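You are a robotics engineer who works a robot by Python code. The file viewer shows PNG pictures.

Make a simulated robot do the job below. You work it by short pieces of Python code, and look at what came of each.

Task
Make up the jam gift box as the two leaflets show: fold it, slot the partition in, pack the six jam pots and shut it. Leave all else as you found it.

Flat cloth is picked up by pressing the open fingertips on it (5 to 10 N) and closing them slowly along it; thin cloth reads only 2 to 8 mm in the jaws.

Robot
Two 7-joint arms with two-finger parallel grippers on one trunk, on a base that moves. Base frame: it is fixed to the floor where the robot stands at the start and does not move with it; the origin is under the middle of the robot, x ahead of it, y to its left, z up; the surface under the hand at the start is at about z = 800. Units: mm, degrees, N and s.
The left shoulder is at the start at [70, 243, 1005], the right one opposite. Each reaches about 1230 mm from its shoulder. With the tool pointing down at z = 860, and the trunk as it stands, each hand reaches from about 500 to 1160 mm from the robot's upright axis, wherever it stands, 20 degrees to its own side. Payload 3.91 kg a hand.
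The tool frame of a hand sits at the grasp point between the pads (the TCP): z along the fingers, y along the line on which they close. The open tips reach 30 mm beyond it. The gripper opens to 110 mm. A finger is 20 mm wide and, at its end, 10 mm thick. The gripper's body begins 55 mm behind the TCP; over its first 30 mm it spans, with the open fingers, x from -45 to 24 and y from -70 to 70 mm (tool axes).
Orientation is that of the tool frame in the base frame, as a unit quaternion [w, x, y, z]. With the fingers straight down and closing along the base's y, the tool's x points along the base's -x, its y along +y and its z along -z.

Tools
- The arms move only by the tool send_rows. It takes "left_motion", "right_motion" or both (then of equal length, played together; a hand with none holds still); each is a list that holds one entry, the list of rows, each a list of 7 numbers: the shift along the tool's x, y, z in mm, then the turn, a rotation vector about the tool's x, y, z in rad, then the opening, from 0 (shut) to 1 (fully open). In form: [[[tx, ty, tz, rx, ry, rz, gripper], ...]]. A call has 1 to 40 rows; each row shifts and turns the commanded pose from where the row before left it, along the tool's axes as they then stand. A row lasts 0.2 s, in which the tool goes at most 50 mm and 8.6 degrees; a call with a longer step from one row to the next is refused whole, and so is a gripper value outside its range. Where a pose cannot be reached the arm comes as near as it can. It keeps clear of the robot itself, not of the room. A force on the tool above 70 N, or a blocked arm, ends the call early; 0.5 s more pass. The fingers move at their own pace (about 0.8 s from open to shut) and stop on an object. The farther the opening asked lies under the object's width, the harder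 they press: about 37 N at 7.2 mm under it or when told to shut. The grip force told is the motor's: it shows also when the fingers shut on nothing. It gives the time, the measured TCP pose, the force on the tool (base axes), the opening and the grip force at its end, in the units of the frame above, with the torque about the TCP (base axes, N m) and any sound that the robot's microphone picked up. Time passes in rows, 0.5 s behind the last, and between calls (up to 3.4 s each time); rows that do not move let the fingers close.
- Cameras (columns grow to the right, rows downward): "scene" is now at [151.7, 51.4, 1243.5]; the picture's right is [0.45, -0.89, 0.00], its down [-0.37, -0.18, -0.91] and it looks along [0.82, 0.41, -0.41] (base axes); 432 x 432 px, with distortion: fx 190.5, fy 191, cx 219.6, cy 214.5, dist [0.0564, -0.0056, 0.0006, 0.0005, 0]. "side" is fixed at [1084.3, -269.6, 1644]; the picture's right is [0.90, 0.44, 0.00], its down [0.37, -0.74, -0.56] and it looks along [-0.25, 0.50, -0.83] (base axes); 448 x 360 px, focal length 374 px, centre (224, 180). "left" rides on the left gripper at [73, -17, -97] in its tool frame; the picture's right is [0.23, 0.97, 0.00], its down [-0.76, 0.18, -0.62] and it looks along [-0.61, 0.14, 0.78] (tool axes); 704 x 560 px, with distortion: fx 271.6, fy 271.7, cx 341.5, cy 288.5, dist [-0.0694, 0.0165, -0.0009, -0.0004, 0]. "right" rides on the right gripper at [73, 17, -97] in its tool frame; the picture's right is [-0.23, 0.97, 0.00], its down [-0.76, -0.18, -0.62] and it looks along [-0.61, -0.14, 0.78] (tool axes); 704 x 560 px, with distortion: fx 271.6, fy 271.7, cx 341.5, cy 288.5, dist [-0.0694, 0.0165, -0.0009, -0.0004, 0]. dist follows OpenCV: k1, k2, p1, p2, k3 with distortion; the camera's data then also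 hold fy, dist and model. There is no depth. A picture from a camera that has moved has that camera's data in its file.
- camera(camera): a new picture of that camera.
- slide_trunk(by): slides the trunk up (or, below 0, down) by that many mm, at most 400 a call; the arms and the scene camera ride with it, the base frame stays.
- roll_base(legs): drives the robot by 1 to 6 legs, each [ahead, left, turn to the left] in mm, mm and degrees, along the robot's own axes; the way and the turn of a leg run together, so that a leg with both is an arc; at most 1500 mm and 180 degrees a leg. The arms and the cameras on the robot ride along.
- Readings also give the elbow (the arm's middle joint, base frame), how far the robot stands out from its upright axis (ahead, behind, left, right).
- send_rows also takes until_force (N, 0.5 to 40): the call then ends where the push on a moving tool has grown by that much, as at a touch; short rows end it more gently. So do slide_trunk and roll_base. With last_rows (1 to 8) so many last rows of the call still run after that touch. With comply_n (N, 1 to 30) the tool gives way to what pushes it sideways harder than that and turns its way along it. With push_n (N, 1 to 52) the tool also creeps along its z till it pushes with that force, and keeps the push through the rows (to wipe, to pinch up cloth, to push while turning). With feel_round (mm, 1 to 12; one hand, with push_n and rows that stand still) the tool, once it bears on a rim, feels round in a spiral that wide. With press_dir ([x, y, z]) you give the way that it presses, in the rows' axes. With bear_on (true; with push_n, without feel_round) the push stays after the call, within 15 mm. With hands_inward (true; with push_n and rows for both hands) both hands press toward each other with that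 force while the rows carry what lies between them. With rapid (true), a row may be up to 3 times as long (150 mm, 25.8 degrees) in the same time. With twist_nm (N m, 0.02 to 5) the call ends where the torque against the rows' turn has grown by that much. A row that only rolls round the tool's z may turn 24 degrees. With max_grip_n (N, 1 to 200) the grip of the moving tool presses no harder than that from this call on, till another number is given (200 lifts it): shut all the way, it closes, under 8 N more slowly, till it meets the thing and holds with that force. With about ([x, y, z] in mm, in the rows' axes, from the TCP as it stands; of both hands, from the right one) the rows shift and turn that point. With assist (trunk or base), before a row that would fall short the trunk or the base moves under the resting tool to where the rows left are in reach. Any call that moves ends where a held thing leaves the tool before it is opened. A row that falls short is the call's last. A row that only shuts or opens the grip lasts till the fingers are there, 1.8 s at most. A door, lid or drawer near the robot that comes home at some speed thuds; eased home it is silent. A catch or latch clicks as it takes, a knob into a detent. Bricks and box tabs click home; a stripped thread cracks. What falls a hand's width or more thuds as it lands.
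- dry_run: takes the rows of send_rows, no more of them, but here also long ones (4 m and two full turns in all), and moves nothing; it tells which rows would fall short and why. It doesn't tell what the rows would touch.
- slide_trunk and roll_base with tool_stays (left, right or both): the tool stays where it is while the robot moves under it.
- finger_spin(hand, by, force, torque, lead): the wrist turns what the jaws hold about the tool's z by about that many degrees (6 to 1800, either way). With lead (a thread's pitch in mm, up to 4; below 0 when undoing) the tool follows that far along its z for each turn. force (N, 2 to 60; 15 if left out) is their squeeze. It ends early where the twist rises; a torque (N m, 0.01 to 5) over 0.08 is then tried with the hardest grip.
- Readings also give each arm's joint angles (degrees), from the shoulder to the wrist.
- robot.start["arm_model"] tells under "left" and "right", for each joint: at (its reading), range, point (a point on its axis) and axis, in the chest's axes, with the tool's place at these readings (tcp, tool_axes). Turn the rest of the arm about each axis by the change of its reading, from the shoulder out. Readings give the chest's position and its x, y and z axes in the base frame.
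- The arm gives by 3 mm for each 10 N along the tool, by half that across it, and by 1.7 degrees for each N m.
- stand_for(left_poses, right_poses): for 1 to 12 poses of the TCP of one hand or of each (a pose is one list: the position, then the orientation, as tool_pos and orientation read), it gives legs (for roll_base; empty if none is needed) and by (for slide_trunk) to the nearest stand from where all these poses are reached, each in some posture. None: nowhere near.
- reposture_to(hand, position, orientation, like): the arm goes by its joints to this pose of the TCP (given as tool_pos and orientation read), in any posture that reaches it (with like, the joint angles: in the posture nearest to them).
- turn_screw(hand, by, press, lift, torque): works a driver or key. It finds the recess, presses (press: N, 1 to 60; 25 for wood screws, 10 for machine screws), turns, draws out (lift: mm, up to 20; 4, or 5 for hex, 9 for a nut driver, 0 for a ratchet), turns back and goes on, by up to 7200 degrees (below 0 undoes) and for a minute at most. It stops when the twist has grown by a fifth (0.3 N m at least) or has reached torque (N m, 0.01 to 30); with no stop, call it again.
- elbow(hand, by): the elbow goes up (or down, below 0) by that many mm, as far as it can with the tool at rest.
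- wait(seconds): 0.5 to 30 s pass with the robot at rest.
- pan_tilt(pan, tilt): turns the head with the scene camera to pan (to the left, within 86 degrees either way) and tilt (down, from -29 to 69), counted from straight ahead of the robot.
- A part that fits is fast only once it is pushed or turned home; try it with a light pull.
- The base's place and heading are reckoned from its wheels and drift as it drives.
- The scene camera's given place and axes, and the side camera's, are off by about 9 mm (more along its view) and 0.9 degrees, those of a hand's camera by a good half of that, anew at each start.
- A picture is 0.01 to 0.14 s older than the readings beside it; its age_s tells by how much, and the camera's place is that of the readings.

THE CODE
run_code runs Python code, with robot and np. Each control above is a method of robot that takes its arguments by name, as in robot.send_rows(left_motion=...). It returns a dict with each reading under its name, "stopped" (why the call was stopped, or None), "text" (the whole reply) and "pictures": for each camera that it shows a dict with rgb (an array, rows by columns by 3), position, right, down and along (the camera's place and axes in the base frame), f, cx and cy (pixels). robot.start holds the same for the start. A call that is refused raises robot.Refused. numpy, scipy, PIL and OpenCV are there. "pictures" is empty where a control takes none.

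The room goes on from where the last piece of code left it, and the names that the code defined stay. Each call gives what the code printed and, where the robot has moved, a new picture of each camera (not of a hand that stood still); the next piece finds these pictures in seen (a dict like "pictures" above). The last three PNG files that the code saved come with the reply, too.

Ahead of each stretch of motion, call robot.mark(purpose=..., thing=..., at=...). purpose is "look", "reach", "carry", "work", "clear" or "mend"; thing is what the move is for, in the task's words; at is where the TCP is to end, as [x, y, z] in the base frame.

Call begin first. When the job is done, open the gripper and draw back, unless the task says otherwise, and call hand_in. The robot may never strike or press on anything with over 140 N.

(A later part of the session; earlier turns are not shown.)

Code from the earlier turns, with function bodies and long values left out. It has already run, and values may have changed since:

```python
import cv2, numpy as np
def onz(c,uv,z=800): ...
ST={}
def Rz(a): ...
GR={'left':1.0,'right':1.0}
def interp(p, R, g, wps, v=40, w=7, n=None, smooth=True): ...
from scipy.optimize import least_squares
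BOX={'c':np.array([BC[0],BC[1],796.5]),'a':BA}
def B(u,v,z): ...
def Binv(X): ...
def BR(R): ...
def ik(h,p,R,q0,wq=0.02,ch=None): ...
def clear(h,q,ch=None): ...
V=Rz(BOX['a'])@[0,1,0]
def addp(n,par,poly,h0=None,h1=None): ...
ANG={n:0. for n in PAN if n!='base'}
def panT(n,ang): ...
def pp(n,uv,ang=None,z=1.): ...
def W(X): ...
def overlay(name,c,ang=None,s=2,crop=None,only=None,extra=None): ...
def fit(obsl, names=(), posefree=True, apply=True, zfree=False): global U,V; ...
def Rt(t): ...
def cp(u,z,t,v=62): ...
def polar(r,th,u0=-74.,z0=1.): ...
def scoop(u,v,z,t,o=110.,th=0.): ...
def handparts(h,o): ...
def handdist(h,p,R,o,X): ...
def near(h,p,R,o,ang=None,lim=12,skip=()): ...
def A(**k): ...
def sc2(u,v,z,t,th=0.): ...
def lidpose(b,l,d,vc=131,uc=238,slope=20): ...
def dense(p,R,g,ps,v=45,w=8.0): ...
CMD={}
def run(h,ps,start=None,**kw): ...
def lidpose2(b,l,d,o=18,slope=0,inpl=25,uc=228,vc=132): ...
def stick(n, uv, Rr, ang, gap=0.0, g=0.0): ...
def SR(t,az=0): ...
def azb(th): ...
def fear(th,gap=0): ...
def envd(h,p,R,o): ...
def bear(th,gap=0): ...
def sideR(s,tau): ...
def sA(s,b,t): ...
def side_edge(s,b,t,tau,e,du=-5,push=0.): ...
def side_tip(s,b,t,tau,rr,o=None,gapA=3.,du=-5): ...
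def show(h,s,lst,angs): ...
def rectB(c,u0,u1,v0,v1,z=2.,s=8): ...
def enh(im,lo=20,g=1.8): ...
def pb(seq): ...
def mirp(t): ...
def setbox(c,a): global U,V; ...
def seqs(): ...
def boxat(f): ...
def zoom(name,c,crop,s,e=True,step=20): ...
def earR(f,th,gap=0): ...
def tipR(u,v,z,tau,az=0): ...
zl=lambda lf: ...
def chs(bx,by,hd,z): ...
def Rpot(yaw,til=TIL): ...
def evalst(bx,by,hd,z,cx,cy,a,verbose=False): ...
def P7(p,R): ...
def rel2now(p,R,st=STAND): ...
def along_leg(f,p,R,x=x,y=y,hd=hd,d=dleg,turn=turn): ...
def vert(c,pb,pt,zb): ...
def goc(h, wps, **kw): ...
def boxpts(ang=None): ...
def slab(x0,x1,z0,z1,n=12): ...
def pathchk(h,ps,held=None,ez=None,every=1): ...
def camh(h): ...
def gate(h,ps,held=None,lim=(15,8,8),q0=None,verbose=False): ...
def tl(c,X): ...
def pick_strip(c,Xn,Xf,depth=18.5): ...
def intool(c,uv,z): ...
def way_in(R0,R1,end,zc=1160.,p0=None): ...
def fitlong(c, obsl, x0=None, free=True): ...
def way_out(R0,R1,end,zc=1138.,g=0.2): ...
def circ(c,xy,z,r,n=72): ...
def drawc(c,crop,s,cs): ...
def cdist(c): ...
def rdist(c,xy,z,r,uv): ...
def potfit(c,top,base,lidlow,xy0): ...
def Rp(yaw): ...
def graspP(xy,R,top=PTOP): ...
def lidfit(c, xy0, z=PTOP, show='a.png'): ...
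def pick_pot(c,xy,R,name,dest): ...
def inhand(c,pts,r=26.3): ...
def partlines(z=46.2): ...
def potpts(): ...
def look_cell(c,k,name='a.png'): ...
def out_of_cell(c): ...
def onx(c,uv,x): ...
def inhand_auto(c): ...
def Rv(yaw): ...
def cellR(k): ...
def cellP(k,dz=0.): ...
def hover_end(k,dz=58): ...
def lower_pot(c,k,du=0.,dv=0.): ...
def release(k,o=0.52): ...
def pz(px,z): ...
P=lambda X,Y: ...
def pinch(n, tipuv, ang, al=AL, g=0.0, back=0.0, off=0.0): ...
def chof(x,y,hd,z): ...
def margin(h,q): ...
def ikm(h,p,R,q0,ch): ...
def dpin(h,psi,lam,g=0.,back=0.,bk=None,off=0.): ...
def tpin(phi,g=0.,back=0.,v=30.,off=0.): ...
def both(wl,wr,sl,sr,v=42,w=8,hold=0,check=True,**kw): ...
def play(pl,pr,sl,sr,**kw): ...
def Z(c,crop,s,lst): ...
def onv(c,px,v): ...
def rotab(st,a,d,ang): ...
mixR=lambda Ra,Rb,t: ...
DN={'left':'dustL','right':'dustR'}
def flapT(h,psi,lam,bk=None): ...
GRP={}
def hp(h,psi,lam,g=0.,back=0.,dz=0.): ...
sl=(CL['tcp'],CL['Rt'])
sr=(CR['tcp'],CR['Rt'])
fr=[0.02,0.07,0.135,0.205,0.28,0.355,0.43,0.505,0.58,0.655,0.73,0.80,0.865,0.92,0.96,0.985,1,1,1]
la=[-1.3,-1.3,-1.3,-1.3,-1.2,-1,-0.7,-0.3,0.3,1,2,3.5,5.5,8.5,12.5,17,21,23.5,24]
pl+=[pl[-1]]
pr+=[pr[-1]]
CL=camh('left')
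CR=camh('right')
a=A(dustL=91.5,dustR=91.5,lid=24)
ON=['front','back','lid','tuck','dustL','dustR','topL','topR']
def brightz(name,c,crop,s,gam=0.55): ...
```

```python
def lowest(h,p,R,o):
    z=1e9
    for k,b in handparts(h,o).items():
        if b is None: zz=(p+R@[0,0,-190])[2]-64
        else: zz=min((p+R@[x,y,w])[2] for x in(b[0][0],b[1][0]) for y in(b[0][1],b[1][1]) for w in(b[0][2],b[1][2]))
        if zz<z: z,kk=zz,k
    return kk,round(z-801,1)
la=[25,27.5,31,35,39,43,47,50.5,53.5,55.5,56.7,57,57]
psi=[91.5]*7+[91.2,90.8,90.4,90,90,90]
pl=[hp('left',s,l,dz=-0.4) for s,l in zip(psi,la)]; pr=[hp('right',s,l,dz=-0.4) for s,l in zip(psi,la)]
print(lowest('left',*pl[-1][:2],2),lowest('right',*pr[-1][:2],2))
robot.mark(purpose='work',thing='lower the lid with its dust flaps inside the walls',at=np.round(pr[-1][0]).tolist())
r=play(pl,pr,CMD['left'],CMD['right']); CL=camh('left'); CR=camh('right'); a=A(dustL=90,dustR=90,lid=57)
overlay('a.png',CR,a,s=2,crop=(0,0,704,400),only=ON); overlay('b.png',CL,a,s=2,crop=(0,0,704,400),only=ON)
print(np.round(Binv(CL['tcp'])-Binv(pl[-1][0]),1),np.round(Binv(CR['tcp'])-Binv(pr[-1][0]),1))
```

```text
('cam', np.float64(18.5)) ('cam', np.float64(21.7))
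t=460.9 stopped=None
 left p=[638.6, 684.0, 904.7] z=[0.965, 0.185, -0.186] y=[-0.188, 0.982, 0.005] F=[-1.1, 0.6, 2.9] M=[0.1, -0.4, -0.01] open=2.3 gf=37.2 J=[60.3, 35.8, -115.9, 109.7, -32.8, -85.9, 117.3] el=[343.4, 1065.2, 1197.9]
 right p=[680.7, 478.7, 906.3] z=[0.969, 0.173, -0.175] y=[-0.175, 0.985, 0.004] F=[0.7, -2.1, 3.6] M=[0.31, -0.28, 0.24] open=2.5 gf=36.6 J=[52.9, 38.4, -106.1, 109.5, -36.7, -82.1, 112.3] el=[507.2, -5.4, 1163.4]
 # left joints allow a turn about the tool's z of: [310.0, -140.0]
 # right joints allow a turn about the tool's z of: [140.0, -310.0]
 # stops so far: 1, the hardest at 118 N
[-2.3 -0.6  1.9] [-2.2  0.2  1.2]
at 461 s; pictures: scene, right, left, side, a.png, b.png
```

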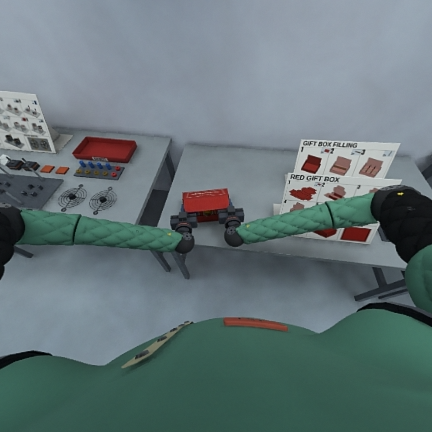

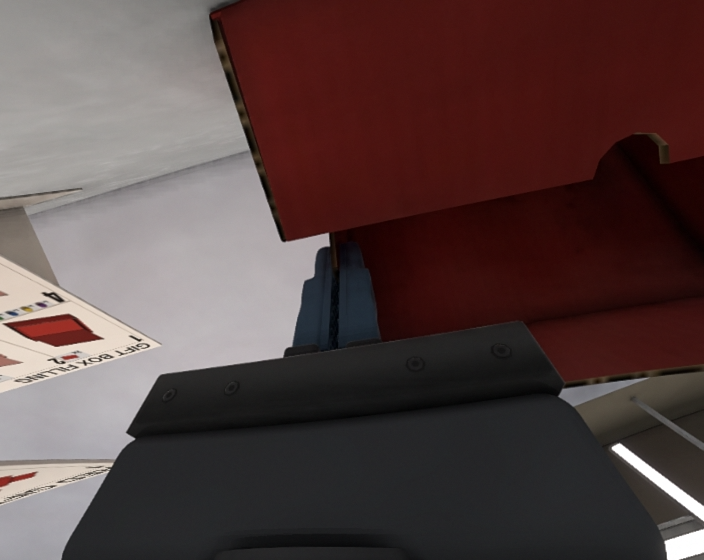

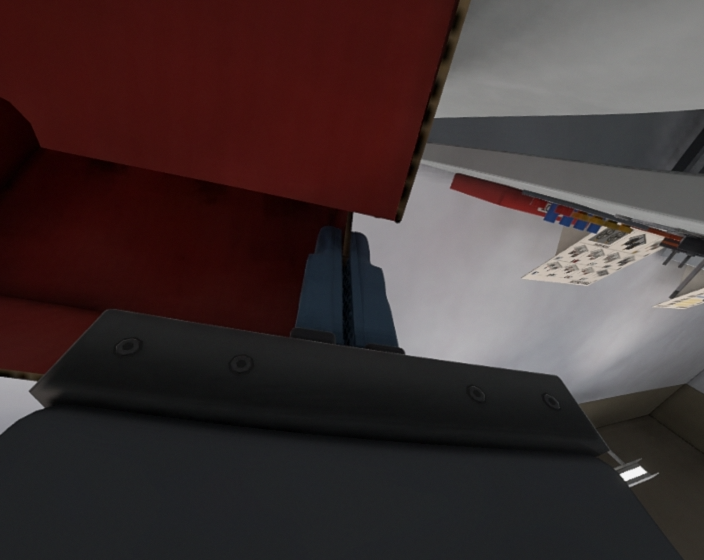

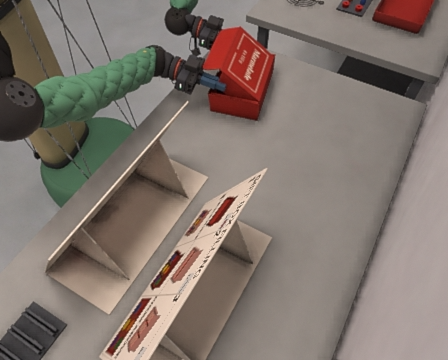

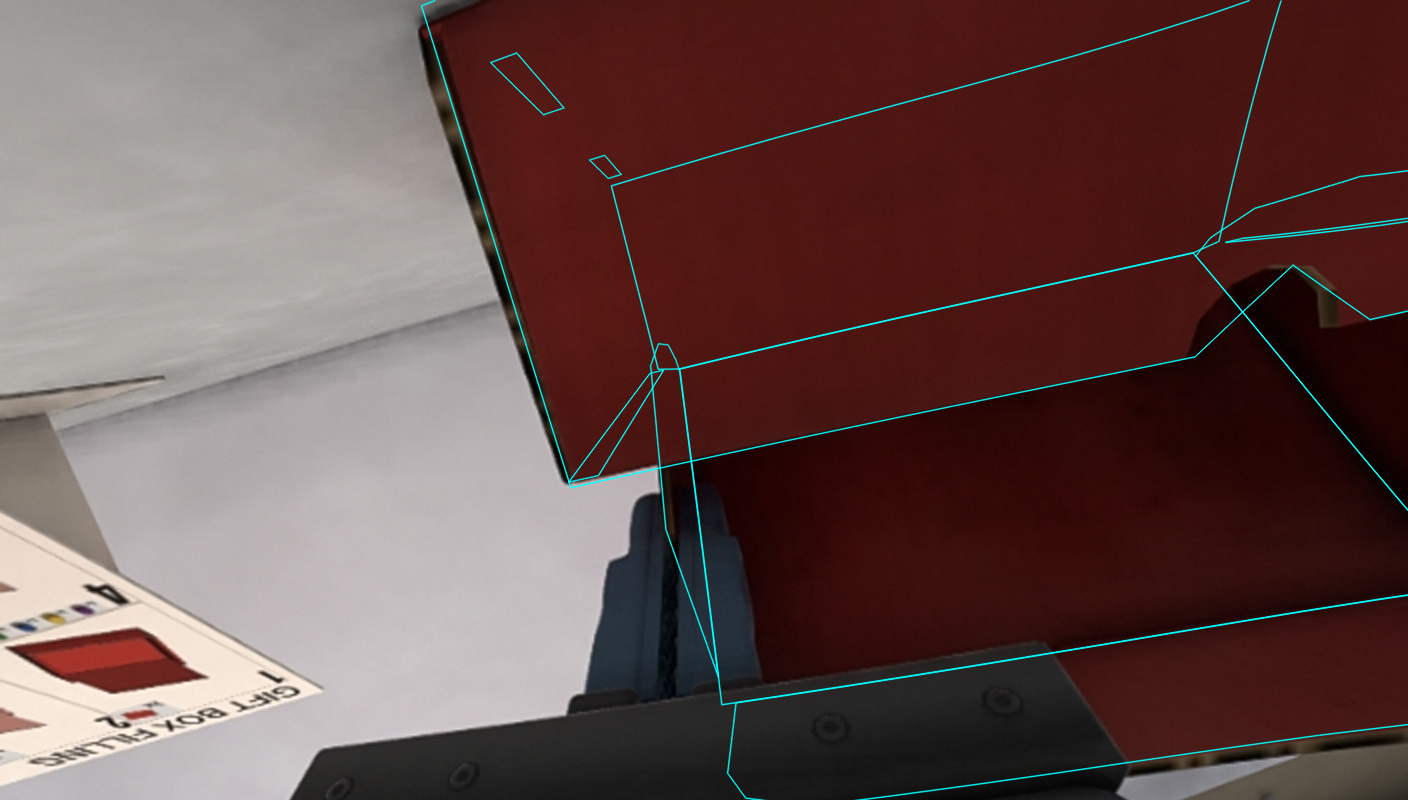

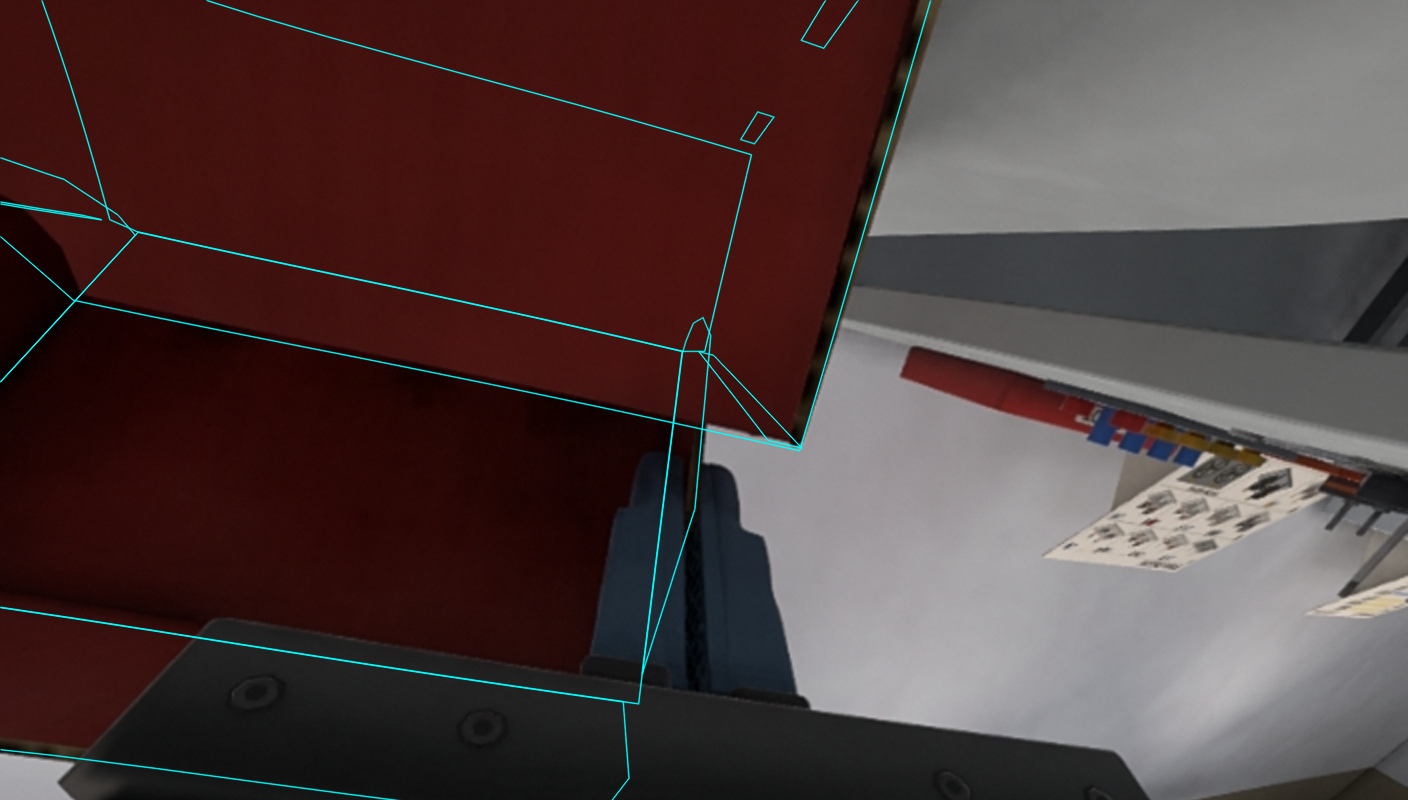

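```python
ANG.update(lid=56.5,dustL=87.,dustR=87.,tuck=58.)
def vpose(lam,phi,a,b,gap=0.,v=0.,back=0.,t=1.4):
    an=A(lid=lam,tuck=phi)
    P1=pp('lid',(290-b,v),an,z=1-t-gap)[0]; P2=pp('tuck',(290+a,v),an,z=1-t-gap)[0]
    y=P2-P1; w=np.linalg.norm(y); y/=w; x=np.array([0,-1.,0]); z=np.cross(x,y); R=np.c_[x,y,z]
    return (W((P1+P2)/2-z*(30+back)),BR(R),w/110)
for args in((56.5,58,48,60),(60,80,47,58),(65,100,46,55),(73,100,46,55)):
    p,R,g=vpose(*args); an=A(lid=args[0],tuck=args[1]); print(args,np.round(Binv(p),1),np.round(Rz(-BOX['a'])@R[:,2],2),round(g*110,1),'tip',np.round(pp('tuck',(353,0),an)[0],1),near('right',p,R,g*110,an,lim=10))
print('front top',pp('front',(-142,50)))
sr=(CR['tcp'],CR['Rt']); p0,R0=sr; zz=R0[:,2]
hv=vpose(56.5,58,48,60,gap=1.5,back=16)
rel=[(p0,R0,0.06),(p0,R0,0.12),(p0-zz*2,R0,0.16),(p0-zz*14,R0,0.16),(p0-zz*32,R0,0.16),(p0-zz*48-V*8,R0,0.16)]
wr=[(p0-zz*60-V*42+[0,0,12],mixR(R0,hv[1],0.08),0.16),(B(-105,-165,185),mixR(R0,hv[1],0.42),0.3),(B(-65,-115,235),mixR(R0,hv[1],0.78),0.7),(B(-38,-30,218),hv[1],hv[2]),hv]
ps=rel+interp(*rel[-1],wr,v=42,w=8)
def handhand(pl,pr):
    X=[]
    for k,b in handparts('left',pl[2]*110).items():
        if b is None: d=np.random.randn(300,3); X.append(np.array([0,0,-190])+64*d/np.linalg.norm(d,axis=1)[:,None])
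        else: X.append(np.array(np.meshgrid(*[np.linspace(b[0][i],b[1][i],6) for i in range(3)])).reshape(3,-1).T)
    X=pl[0]+np.vstack(X)@pl[1].T; return round(min(handdist('right',pr[0],pr[1],pr[2]*110,X).values()))
q=ST['right_joint angles']
for p,R,g in ps:
    q,e=ik('right',p,R,q); print(np.round(Binv(p)),round(g*110),near('right',p,R,g*110,lim=12),lowest('right',p,R,g*110),envd('right',p,R,g*110)[1],clear('right',q)['fore'],handhand((CL['tcp'],CL['Rt'],0.02),(p,R,g)))
```

```text
(56.5, 58, 48, 60) [-30.4   0.  162.7] [-0.2   0.   -0.98] 96.0 tip [-96.8   0.  135.9] [('lid', 'tip-', 1.7), ('tuck', 'tip+', 1.4)]
(60, 80, 47, 58) [-36.1   0.  149.5] [ 0.03 -0.   -1.  ] 82.5 tip [-86.4   0.  105.6] [('lid', 'tip-', 1.7), ('tuck', 'tip+', 1.7)]
(65, 100, 46, 55) [-41.2  -0.  135.4] [ 0.27 -0.   -0.96] 67.4 tip [-69.4   0.   80.8] [('lid', 'tip-', 2.4), ('tuck', 'tip+', 2.3)]
(73, 100, 46, 55) [-48.8   0.  118.2] [ 0.4   0.   -0.91] 67.4 tip [-69.2   0.   60.1] [('front', 'tip+', 5.5), ('lid', 'tip-', 2.4), ('tuck', 'tip+', 2.3)]
front top [[-79.46  50.    68.78]]
[ -53. -104.  105.] 7 [('tuck', 'fin+', 10.5), ('tuck', 'body', 4.7), ('dustR', 'tip+', 4.7), ('dustR', 'tip-', -0.0), ('dustR', 'fin+', 8.4), ('dustR', 'fin-', 5.0)] ('cam', np.float64(21.6)) ('body', 152) 124 62
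[ -53. -104.  105.] 13 [('tuck', 'fin+', 10.4), ('tuck', 'body', 4.7), ('dustR', 'tip+', 8.0), ('dustR', 'tip-', 3.3), ('dustR', 'fin+', 11.2), ('dustR', 'fin-', 6.0)] ('cam', np.float64(21.6)) ('body', 152) 124 62
[ -55. -104.  106.] 18 [('tuck', 'fin+', 10.4), ('tuck', 'body', 6.7), ('dustR', 'tip+', 10.3), ('dustR', 'tip-', 5.4), ('dustR', 'fin-', 8.9)] ('cam', np.float64(22.0)) ('body', 152) 125 62
[ -66. -104.  108.] 18 [('tuck', 'fin+', 10.4), ('dustR', 'tip+', 10.7), ('dustR', 'tip-', 5.4)] ('cam', np.float64(24.1)) ('body', 152) 133 62
[ -84. -104.  111.] 18 [('tuck', 'fin+', 10.4), ('dustR', 'tip-', 5.8)] ('cam', np.float64(27.3)) ('body', 153) 143 62
[-100. -111.  114.] 18 [('tuck', 'fin+', 11.4)] ('cam', np.float64(30.2)) ('body', 147) 153 72
[-103. -121.  118.] 18 [] ('cam', np.float64(36.1)) ('body', 137) 158 82
[-110. -141.  126.] 18 [] ('cam', np.float64(48.9)) ('body', 119) 166 105
[-111. -148.  137.] 20 [] ('cam', np.float64(66.8)) ('body', 111) 171 115
[-109. -152.  147.] 23 [] ('cam', np.float64(86.0)) ('body', 107) 173 122
[-108. -156.  158.] 26 [] ('cam', np.float64(106.5)) ('body', 104) 174 129
[-107. -159.  168.] 28 [] ('cam', np.float64(128.0)) ('body', 101) 173 138
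[-106. -163.  179.] 31 [] ('tip+', np.float64(146.5)) ('body', 100) 171 147
[-102. -162.  188.] 36 [] ('tip+', np.float64(154.4)) ('body', 103) 167 152
[ -95. -153.  197.] 44 [] ('tip+', np.float64(161.4)) ('housing', 113) 162 147
[ -88. -144.  206.] 51 [] ('tip+', np.float64(169.2)) ('housing', 121) 162 139
[ -81. -135.  215.] 59 [] ('tip+', np.float64(177.8)) ('cam', 127) 168 133
[ -74. -127.  223.] 67 [] ('tip+', np.float64(187.3)) ('cam', 129) 178 128
[ -67. -118.  232.] 74 [] ('tip+', np.float64(197.8)) ('cam', 132) 191 126
[-60. -99. 232.] 81 [] ('tip+', np.float64(200.4)) ('cam', 146) 209 113
[-52. -75. 227.] 87 [] ('tip-', np.float64(192.7)) ('cam', 169) 229 95
[-45. -51. 222.] 92 [] ('tip-', np.float64(184.5)) ('cam', 196) 247 78
[-37. -26. 213.] 97 [] ('tip-', np.float64(172.5)) ('cam', 225) 262 61
[-30.  -8. 190.] 97 [] ('tip-', np.float64(149.6)) ('cam', 241) 258 34
[-27.  -0. 180.] 97 [] ('tip-', np.float64(138.9)) ('cam', 248) 256 24
at 461 s; pictures: none, as the robot has not moved
```

```python
VV=-12.
hv=vpose(56.5,58,48,60,gap=1.5,back=16,v=VV)
wr=[(p0-zz*60-V*40+[0,0,12],mixR(R0,hv[1],0.08),0.16),(B(-98,-150,180),mixR(R0,hv[1],0.45),0.3),(B(-62,-100,220),mixR(R0,hv[1],0.82),0.7),(B(-34,-32,206),hv[1],hv[2]),hv]
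ps=rel+interp(*rel[-1],wr,v=42,w=8)
dm=[min([x[2] for x in near('right',p,R,g*110,lim=40)]+[40]) for p,R,g in ps]; print(np.round(dm), min(handhand((CL['tcp'],CL['Rt'],0.02),x) for x in ps))
if min(dm[6:-1])>9:
    robot.mark(purpose='clear',thing='right dust flap',at=np.round(rel[-1][0]).tolist())
    robot.mark(purpose='reach',thing='lid and tuck flap',at=np.round(hv[0]).tolist())
    r=run('right',ps,start=sr); CL=camh('left'); CR=camh('right'); overlay('a.png',CR,s=2,crop=(0,0,704,400),only=ON+['outR']); overlay('b.png',CL,s=2,crop=(0,0,704,400),only=ON)
    print(np.round(Binv(CR['tcp'])-Binv(hv[0]),1))
```

```text
[-0.  3.  5.  5.  6. 11. 14. 24. 22. 18. 16. 17. 21. 25. 25. 27. 28. 29.
 31. 32. 34. 34. 25. 16.] 35
t=468.2 stopped=None
 left p=[638.9, 683.4, 903.7] z=[0.964, 0.18, -0.196] y=[-0.182, 0.983, 0.008] F=[0.6, -0.8, 0.0] M=[0.11, 0.06, -0.14] open=2.3 gf=37.0 J=[60.3, 35.9, -115.9, 109.9, -32.5, -85.6, 117.0] el=[347.6, 1065.8, 1201.0]
 right p=[689.7, 573.8, 979.6] z=[-0.199, -0.049, -0.979] y=[-0.964, -0.172, 0.205] F=[-0.7, 0.8, 0.3] M=[-0.01, 0.01, 0.01] open=97.3 gf=0.1 J=[90.4, 22.3, -120.6, 96.0, 99.0, -63.9, -21.0] el=[643.6, 152.8, 1425.1]
 # right joints allow a turn about the tool's z of: [200.0, -150.0]
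 # stops so far: 1, the hardest at 118 N
[ 1.1 -0.6 -2.8]
at 468 s; pictures: scene, right, side, a.png, b.png
```

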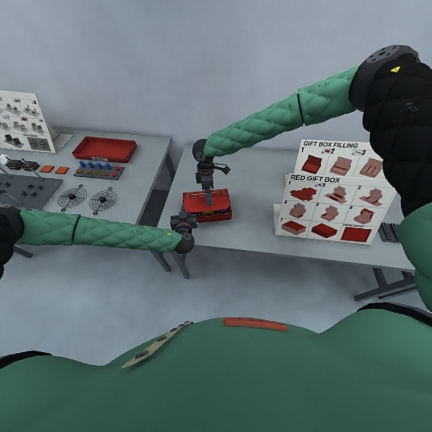

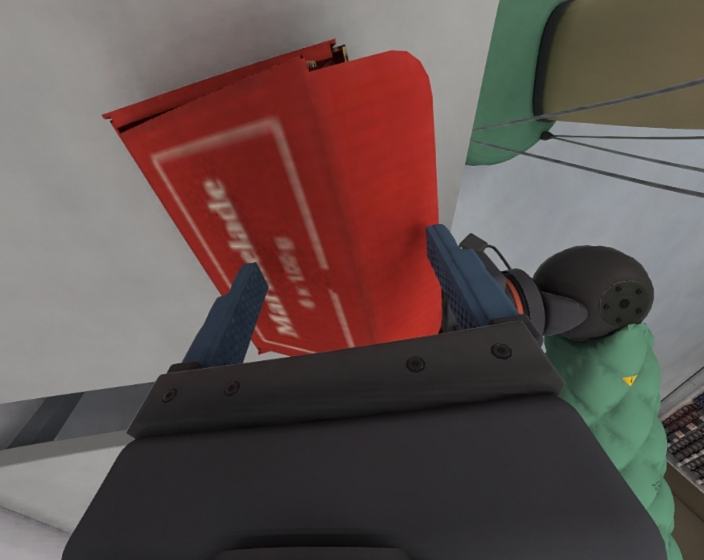

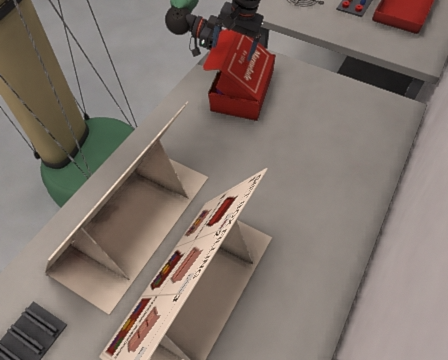

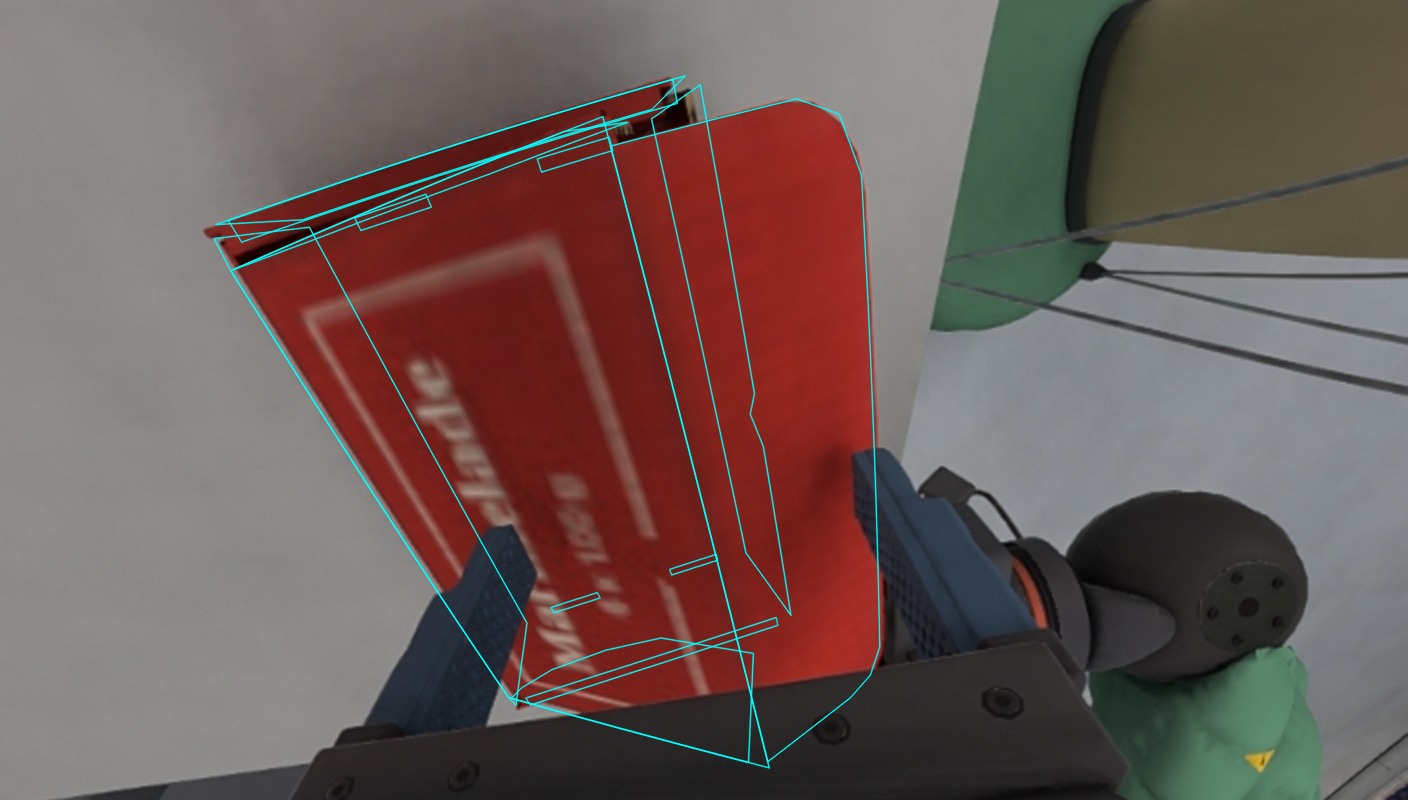

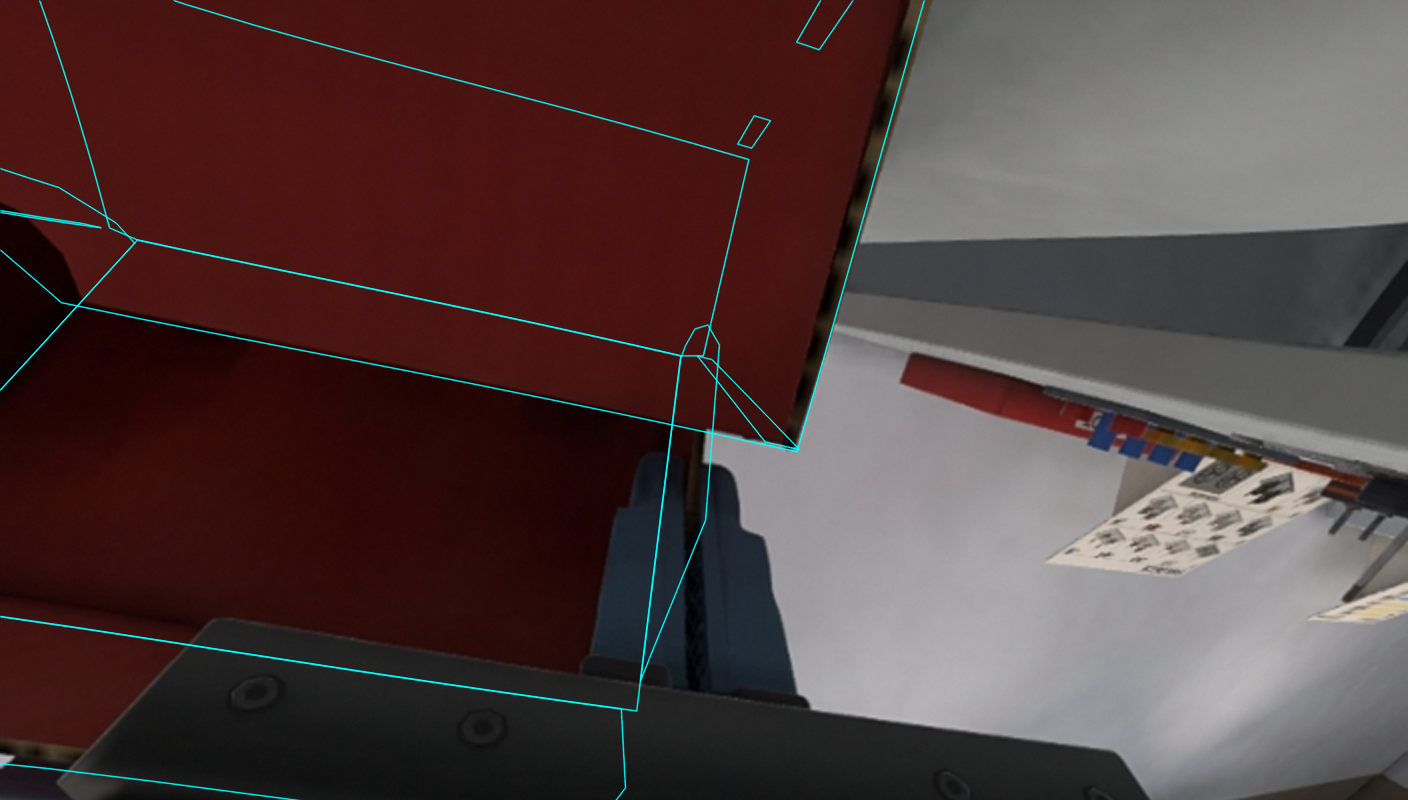

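```python
brightz('a.png',CR,(90,20,450,200),4,0.7); brightz('b.png',CR,(280,20,450,110),8,0.7)
```

```text
at 468 s; pictures: a.png, b.png
```

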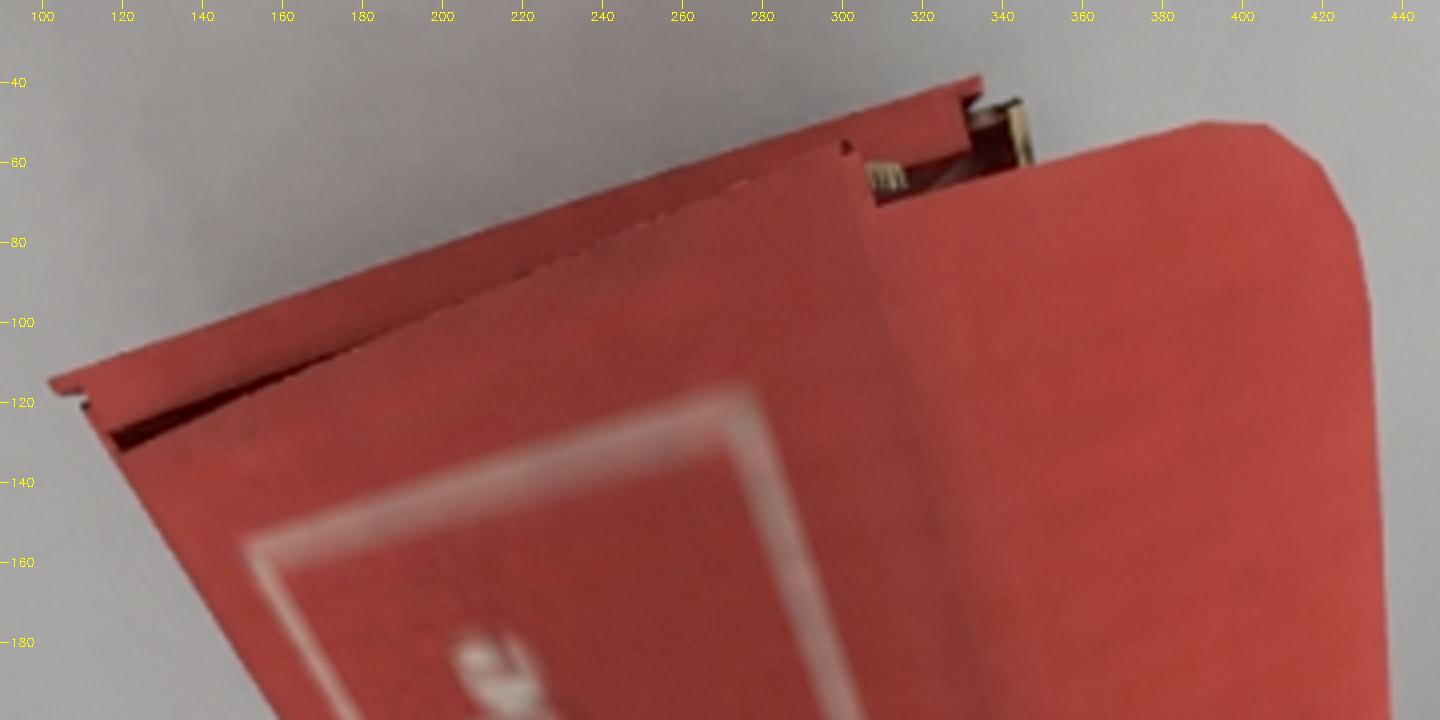

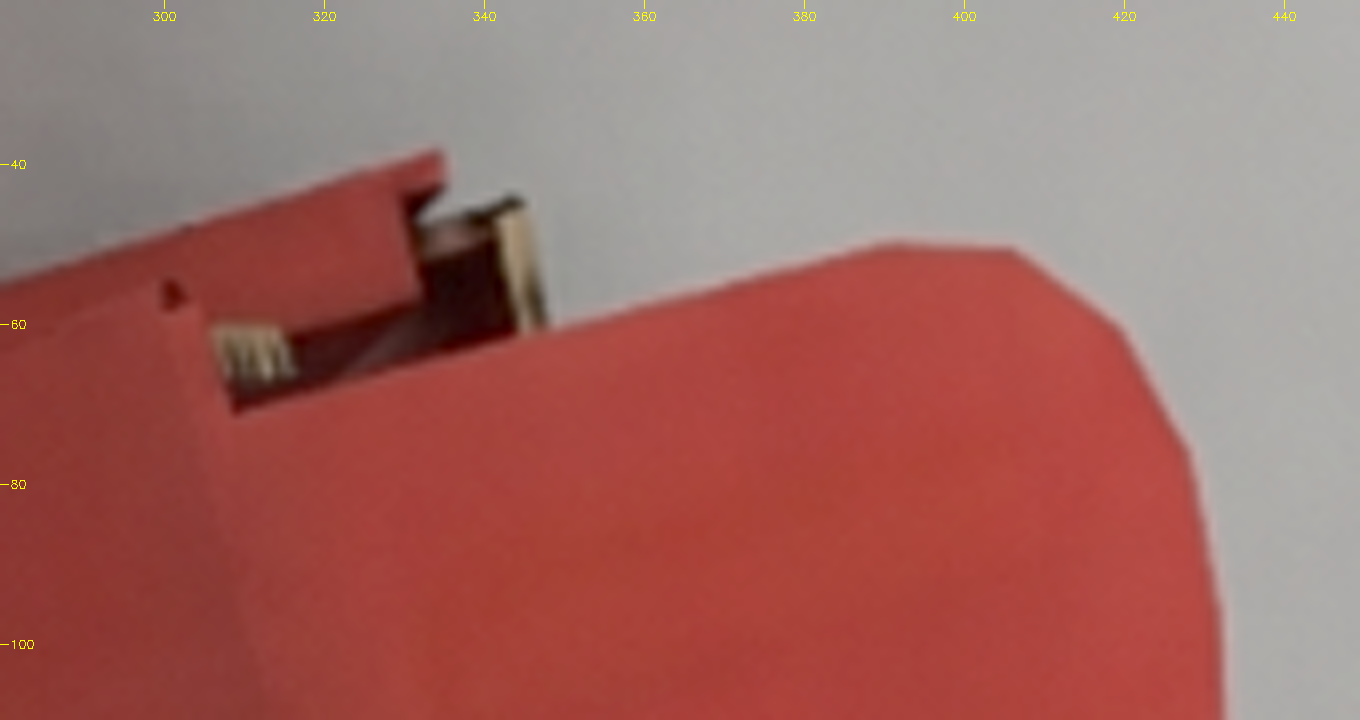

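```python
oR=Z(CR,(90,20),4,[('outR',(75,-185),(49,382)),('outR',(-75,-185),(981,77)),('topR',(-71,-191),(970,148)),('front',(-142,-113),(1015,102)),('back',(143,-113),(84,404)),('lid',(145,-104),(117,452)),('lid',(290,-104),(855,143)),('tuck',(290,-99.5),(873,207)),('tuck',(335,-99.5),(1207,122))])
oR+=[(CR,'tuck',(354,-76),np.array([432.,97.]))]
fit(oR,['front','back','lid','tuck'],apply=False)
for c,n,uv,px in oR:
    X=pp(n,uv)[0]; print(n,uv,np.round(X,1),np.round(Binv(onz(c,px,801+X[2]))[0],1))
print(np.round(Binv(CR['position'])))
# left camera: front wall corner and notch
for px,z in(((399.5,220.5),68.8),((39,147),68.8)): print(np.round(onv(CL,px,113 if px[0]>300 else 10.5),1))
```

```text
shift [ 3.61  0.95  0.31 -0.  ] {'front': 85.4, 'back': 92.0, 'lid': 50.2, 'tuck': 61.6} res [0.3 0.5 3.7 1.6 1.7 2.3 1.2 0.3 5.2 4.2]
outR (75, -185) [  75. -116.   70.] [  79.1 -115.4   70. ]
outR (-75, -185) [ -75. -116.   70.] [ -70.5 -116.3   70. ]
topR (-71, -191) [ -71. -110.   70.] [ -66.5 -108.2   70. ]
front (-142, -113) [ -79.5 -113.    68.8] [ -75.2 -112.3   68.8]
back (143, -113) [  77.9 -113.    69.9] [  76.4 -111.5   69.9]
lid (145, -104) [  78.1 -104.    71.9] [  75.  -104.4   71.9]
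lid (290, -104) [ -38.1 -104.   158.7] [ -39.1 -104.5  158.7]
tuck (290, -99.5) [-38.1 -99.5 158.7] [-39.3 -99.6 158.7]
tuck (335, -99.5) [-80.  -99.5 142.4] [-77.8 -99.7 142.4]
tuck (354, -76) [-97.7 -76.  135.5] [-98.4 -77.7 135.5]
[-25. -93. 283.]
[-79.4 113.   67.3]
[-75.2  10.5  68.1]
at 468 s; pictures: none, as the robot has not moved
```

```python
fit(oR,['front','back','lid','tuck'],apply=True); ANG['tuck']=60.; lam0=ANG['lid']
sl=(CL['tcp'],CL['Rt']); sr=(CR['tcp'],CR['Rt']); p0,R0=sl; zz=R0[:,2]
g0=vpose(lam0,60,49,60,gap=0.5,v=VV); print(np.round(Binv(sr[0]),1),np.round(Binv(g0[0]),1),g0[2]*110)
gq=max(g0[2],0.0) if abs(g0[2]-GR['right'])*110>3.2 else GR['right']
pl=[(p0,R0,0.),(p0,R0,0.),(p0,R0,0.),(p0,R0,0.06),(p0,R0,0.12),(p0-zz*2,R0,0.16),(p0-zz*14,R0,0.16),(p0-zz*32,R0,0.16),(p0-zz*54+V*8,R0,0.16),(p0-zz*76+V*24+[0,0,5],R0,0.2),(p0-zz*90+V*36+[0,0,9],R0,0.25),(p0-zz*94+V*40+[0,0,10],R0,0.3)]
pr=[(sr[0]+(g0[0]-sr[0])*f,mixR(sr[1],g0[1],f),gq) for f in (0.4,0.8,0.96,1)]; pr+=[pr[-1]]*(len(pl)-len(pr))
print([near('left',p,R,g*110,lim=9,skip=('dustL',)) for p,R,g in pl[5:]])
robot.mark(purpose='clear',thing='left dust flap, while the right finger holds the lid down',at=np.round(pl[-1][0]).tolist())
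r=play(pl,pr,sl,sr); CL=camh('left'); CR=camh('right'); overlay('a.png',CR,s=2,crop=(0,0,704,400),only=ON+['outR']); overlay('b.png',CL,s=2,crop=(0,0,704,400),only=ON)
print(np.round(Binv(CR['tcp'])-Binv(g0[0]),1))
```

```text
shift [ 3.61  0.95  0.31 -0.  ] {'front': 85.4, 'back': 92.0, 'lid': 50.2, 'tuck': 61.6} res [0.3 0.5 3.7 1.6 1.7 2.3 1.2 0.3 5.2 4.2]
[-29.8 -12.7 176.9] [-36.2 -12.  164.1] 96.45370766459689
[[('tuck', 'body', 5.9)], [], [], [], [], [], []]
t=471.6 stopped=None
 left p=[540.8, 704.0, 931.6] z=[0.964, 0.184, -0.19] y=[-0.186, 0.982, 0.007] F=[-0.3, -0.4, 0.2] M=[-0.03, 0.02, 0.0] open=32.8 gf=0.0 J=[58.7, 42.3, -119.0, 121.4, -37.9, -92.1, 114.9] el=[298.6, 1108.5, 1208.0]
 right p=[684.1, 572.5, 966.7] z=[-0.191, -0.044, -0.981] y=[-0.963, -0.184, 0.196] F=[0.7, 1.0, 0.2] M=[-0.02, -0.04, -0.01] open=97.3 gf=0.6 J=[90.3, 21.9, -121.9, 96.3, 98.1, -62.0, -20.8] el=[643.0, 159.4, 1425.0]
 # left joints allow a turn about the tool's z of: [310.0, -150.0]
 # right joints allow a turn about the tool's z of: [200.0, -150.0]
 # stops so far: 1, the hardest at 118 N
[ 0.9 -0.2  0.1]
at 472 s; pictures: scene, right, left, side, a.png, b.png
```

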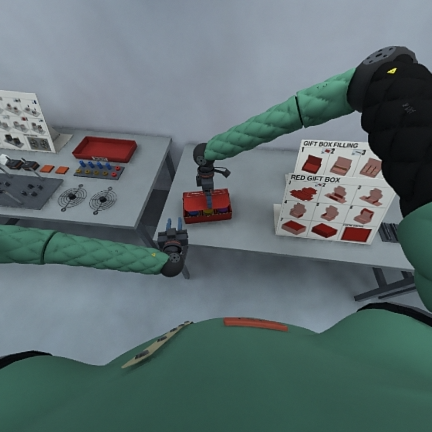

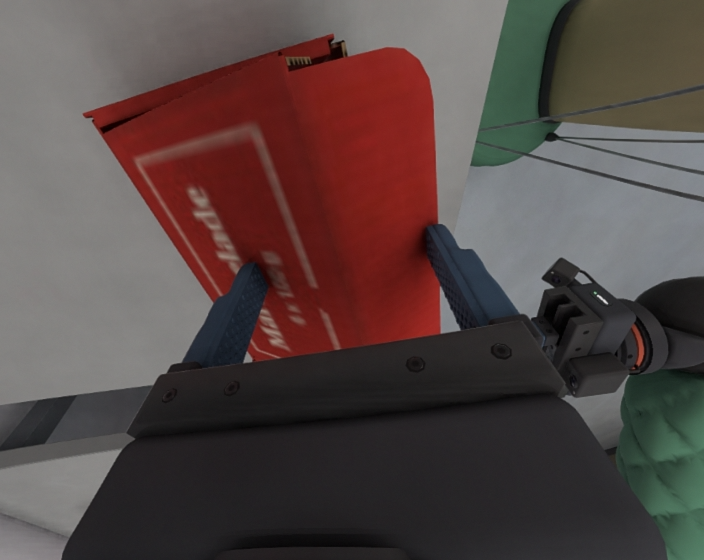

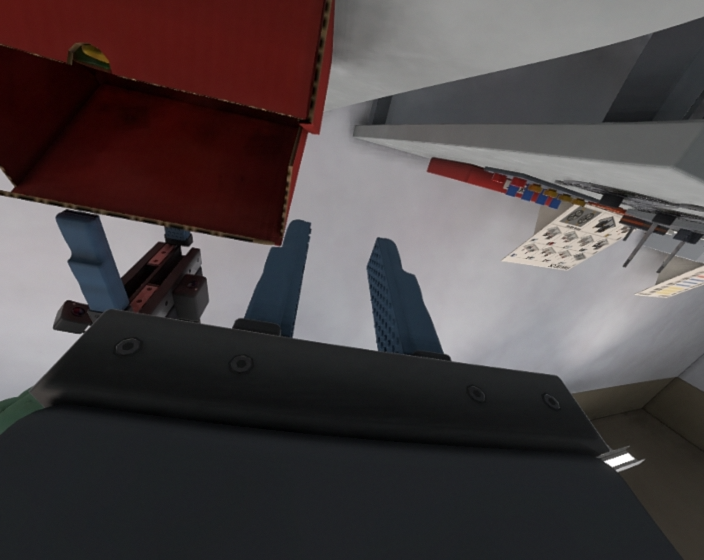

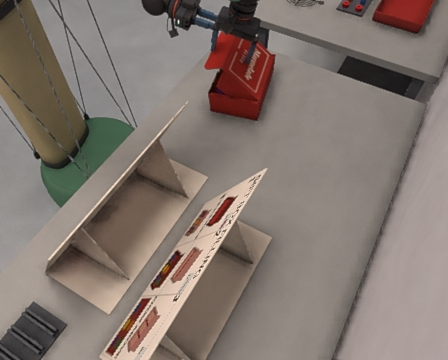

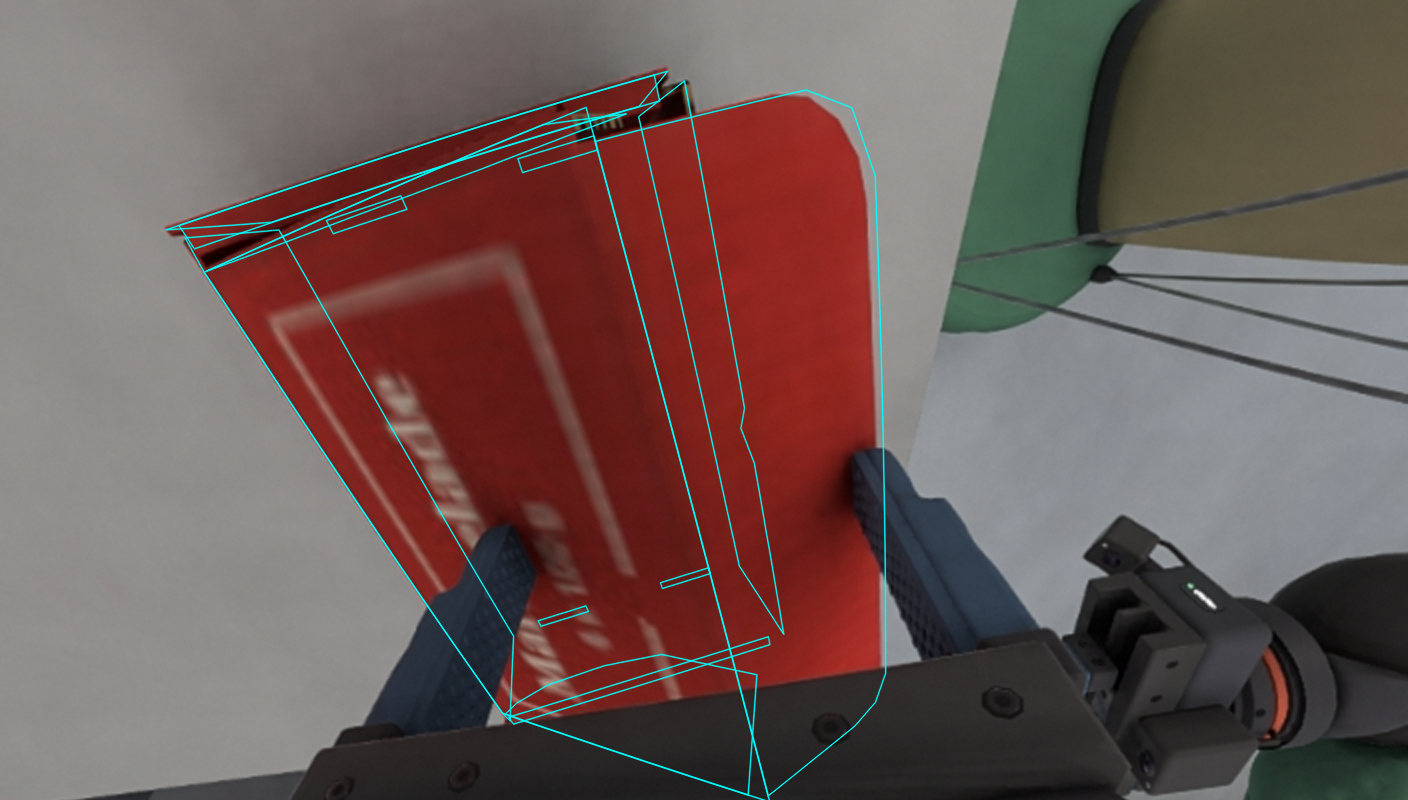

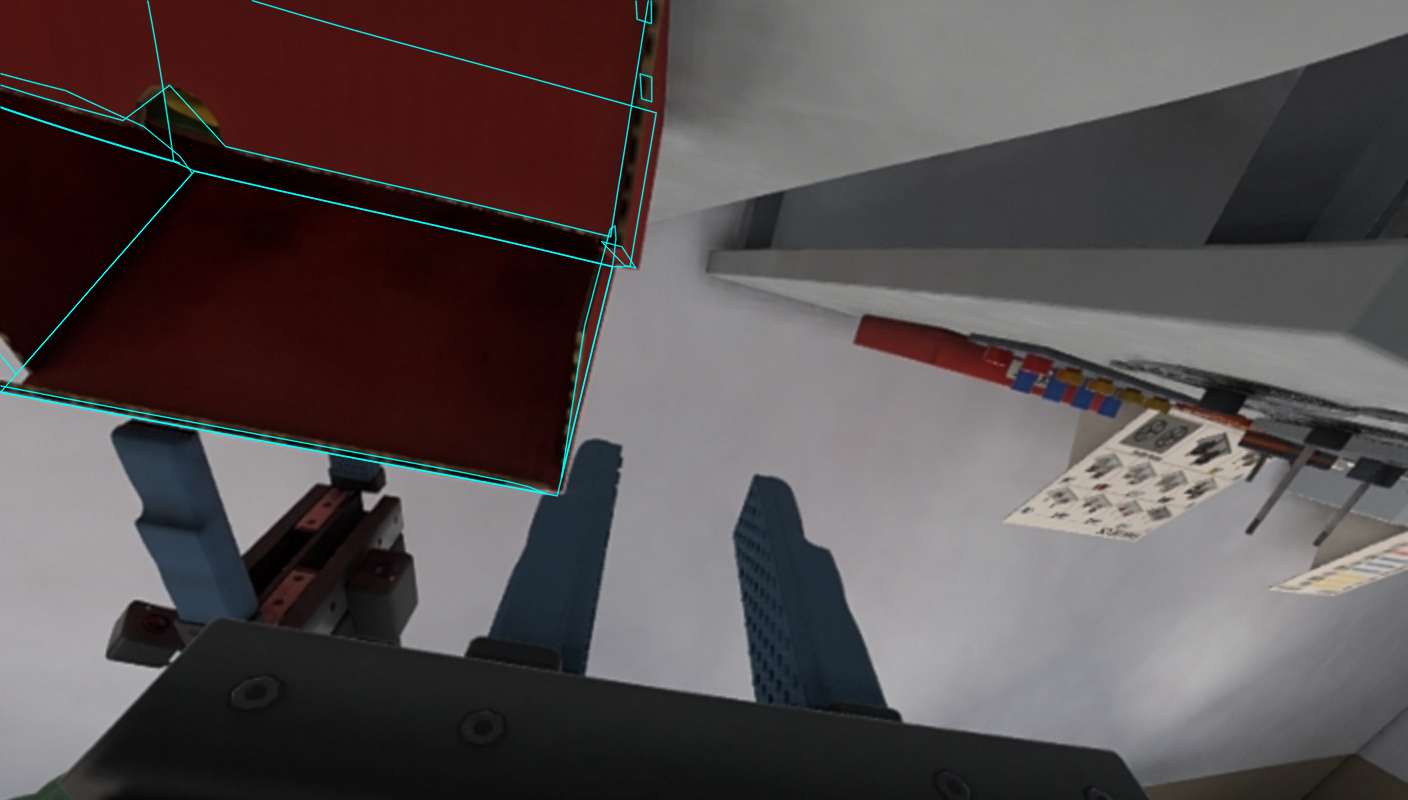

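```python
from scipy.optimize import brentq
sr=(CR['tcp'],CR['Rt'])
par=lambda f:(lam0+(59.3-lam0)*f,60+44*f,49-1.5*f,60-5*f)
gE=vpose(*par(1),v=VV)[2]; g00=GR['right']; ps=[]
for k in range(1,10):
    gk=g00+(gE-g00)*k/9; f=brentq(lambda f:vpose(*par(f),v=VV)[2]-gk,-0.2,1.01); f=max(f,0); p,R,_=vpose(*par(f),v=VV); ps.append((p,R,gk))
ps+=[ps[-1]]*2
print([round(x[2]*110,1) for x in ps]); print('tip',pp('tuck',(353,0),A(lid=59.3,tuck=104)),'front',pp('front',(-142,50)))
robot.mark(purpose='work',thing='bend the tuck flap in and lower the lid',at=np.round(ps[-1][0]).tolist())
r=run('right',ps,start=sr); CL=camh('left'); CR=camh('right'); a=A(lid=59.3,tuck=104); overlay('a.png',CR,a,s=2,crop=(0,0,704,400),only=ON+['outR']); overlay('b.png',CL,a,s=2,crop=(0,0,704,400),only=ON)
print(np.round(Binv(CR['tcp'])-Binv(ps[-1][0]),1))
```

```text
[np.float64(93.9), np.float64(90.4), np.float64(86.8), np.float64(83.3), np.float64(79.7), np.float64(76.2), np.float64(72.7), np.float64(69.1), np.float64(65.6), np.float64(65.6), np.float64(65.6)]
tip [[-71.72   0.    80.53]] front [[-79.5   50.    68.78]]
t=474.1 stopped=None
 left p=[540.8, 704.1, 931.4] z=[0.964, 0.184, -0.19] y=[-0.186, 0.982, 0.007] F=[-0.9, -0.4, 1.4] M=[0.01, 0.01, 0.0] open=32.8 gf=0.0 J=[58.8, 42.3, -118.9, 121.4, -37.8, -92.1, 114.9] el=[298.9, 1107.6, 1204.8]
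 right p=[672.4, 570.5, 936.1] z=[0.307, 0.062, -0.95] y=[-0.932, -0.181, -0.313] F=[-1.9, -1.5, 1.1] M=[-0.04, 0.14, 0.03] open=65.3 gf=0.5 J=[89.3, 22.8, -126.3, 107.9, 54.0, -57.3, 11.8] el=[639.7, 150.0, 1411.5]
 # left_mean force: [0.4, 0.18, -0.16]
 # right_mean force: [-3.0, -0.62, 2.02]
 # right joints allow a turn about the tool's z of: [240.0, -200.0]
 # stops so far: 1, the hardest at 118 N
[ 1.  -0.1  0.8]
at 474 s; pictures: scene, right, side, a.png, b.png
```

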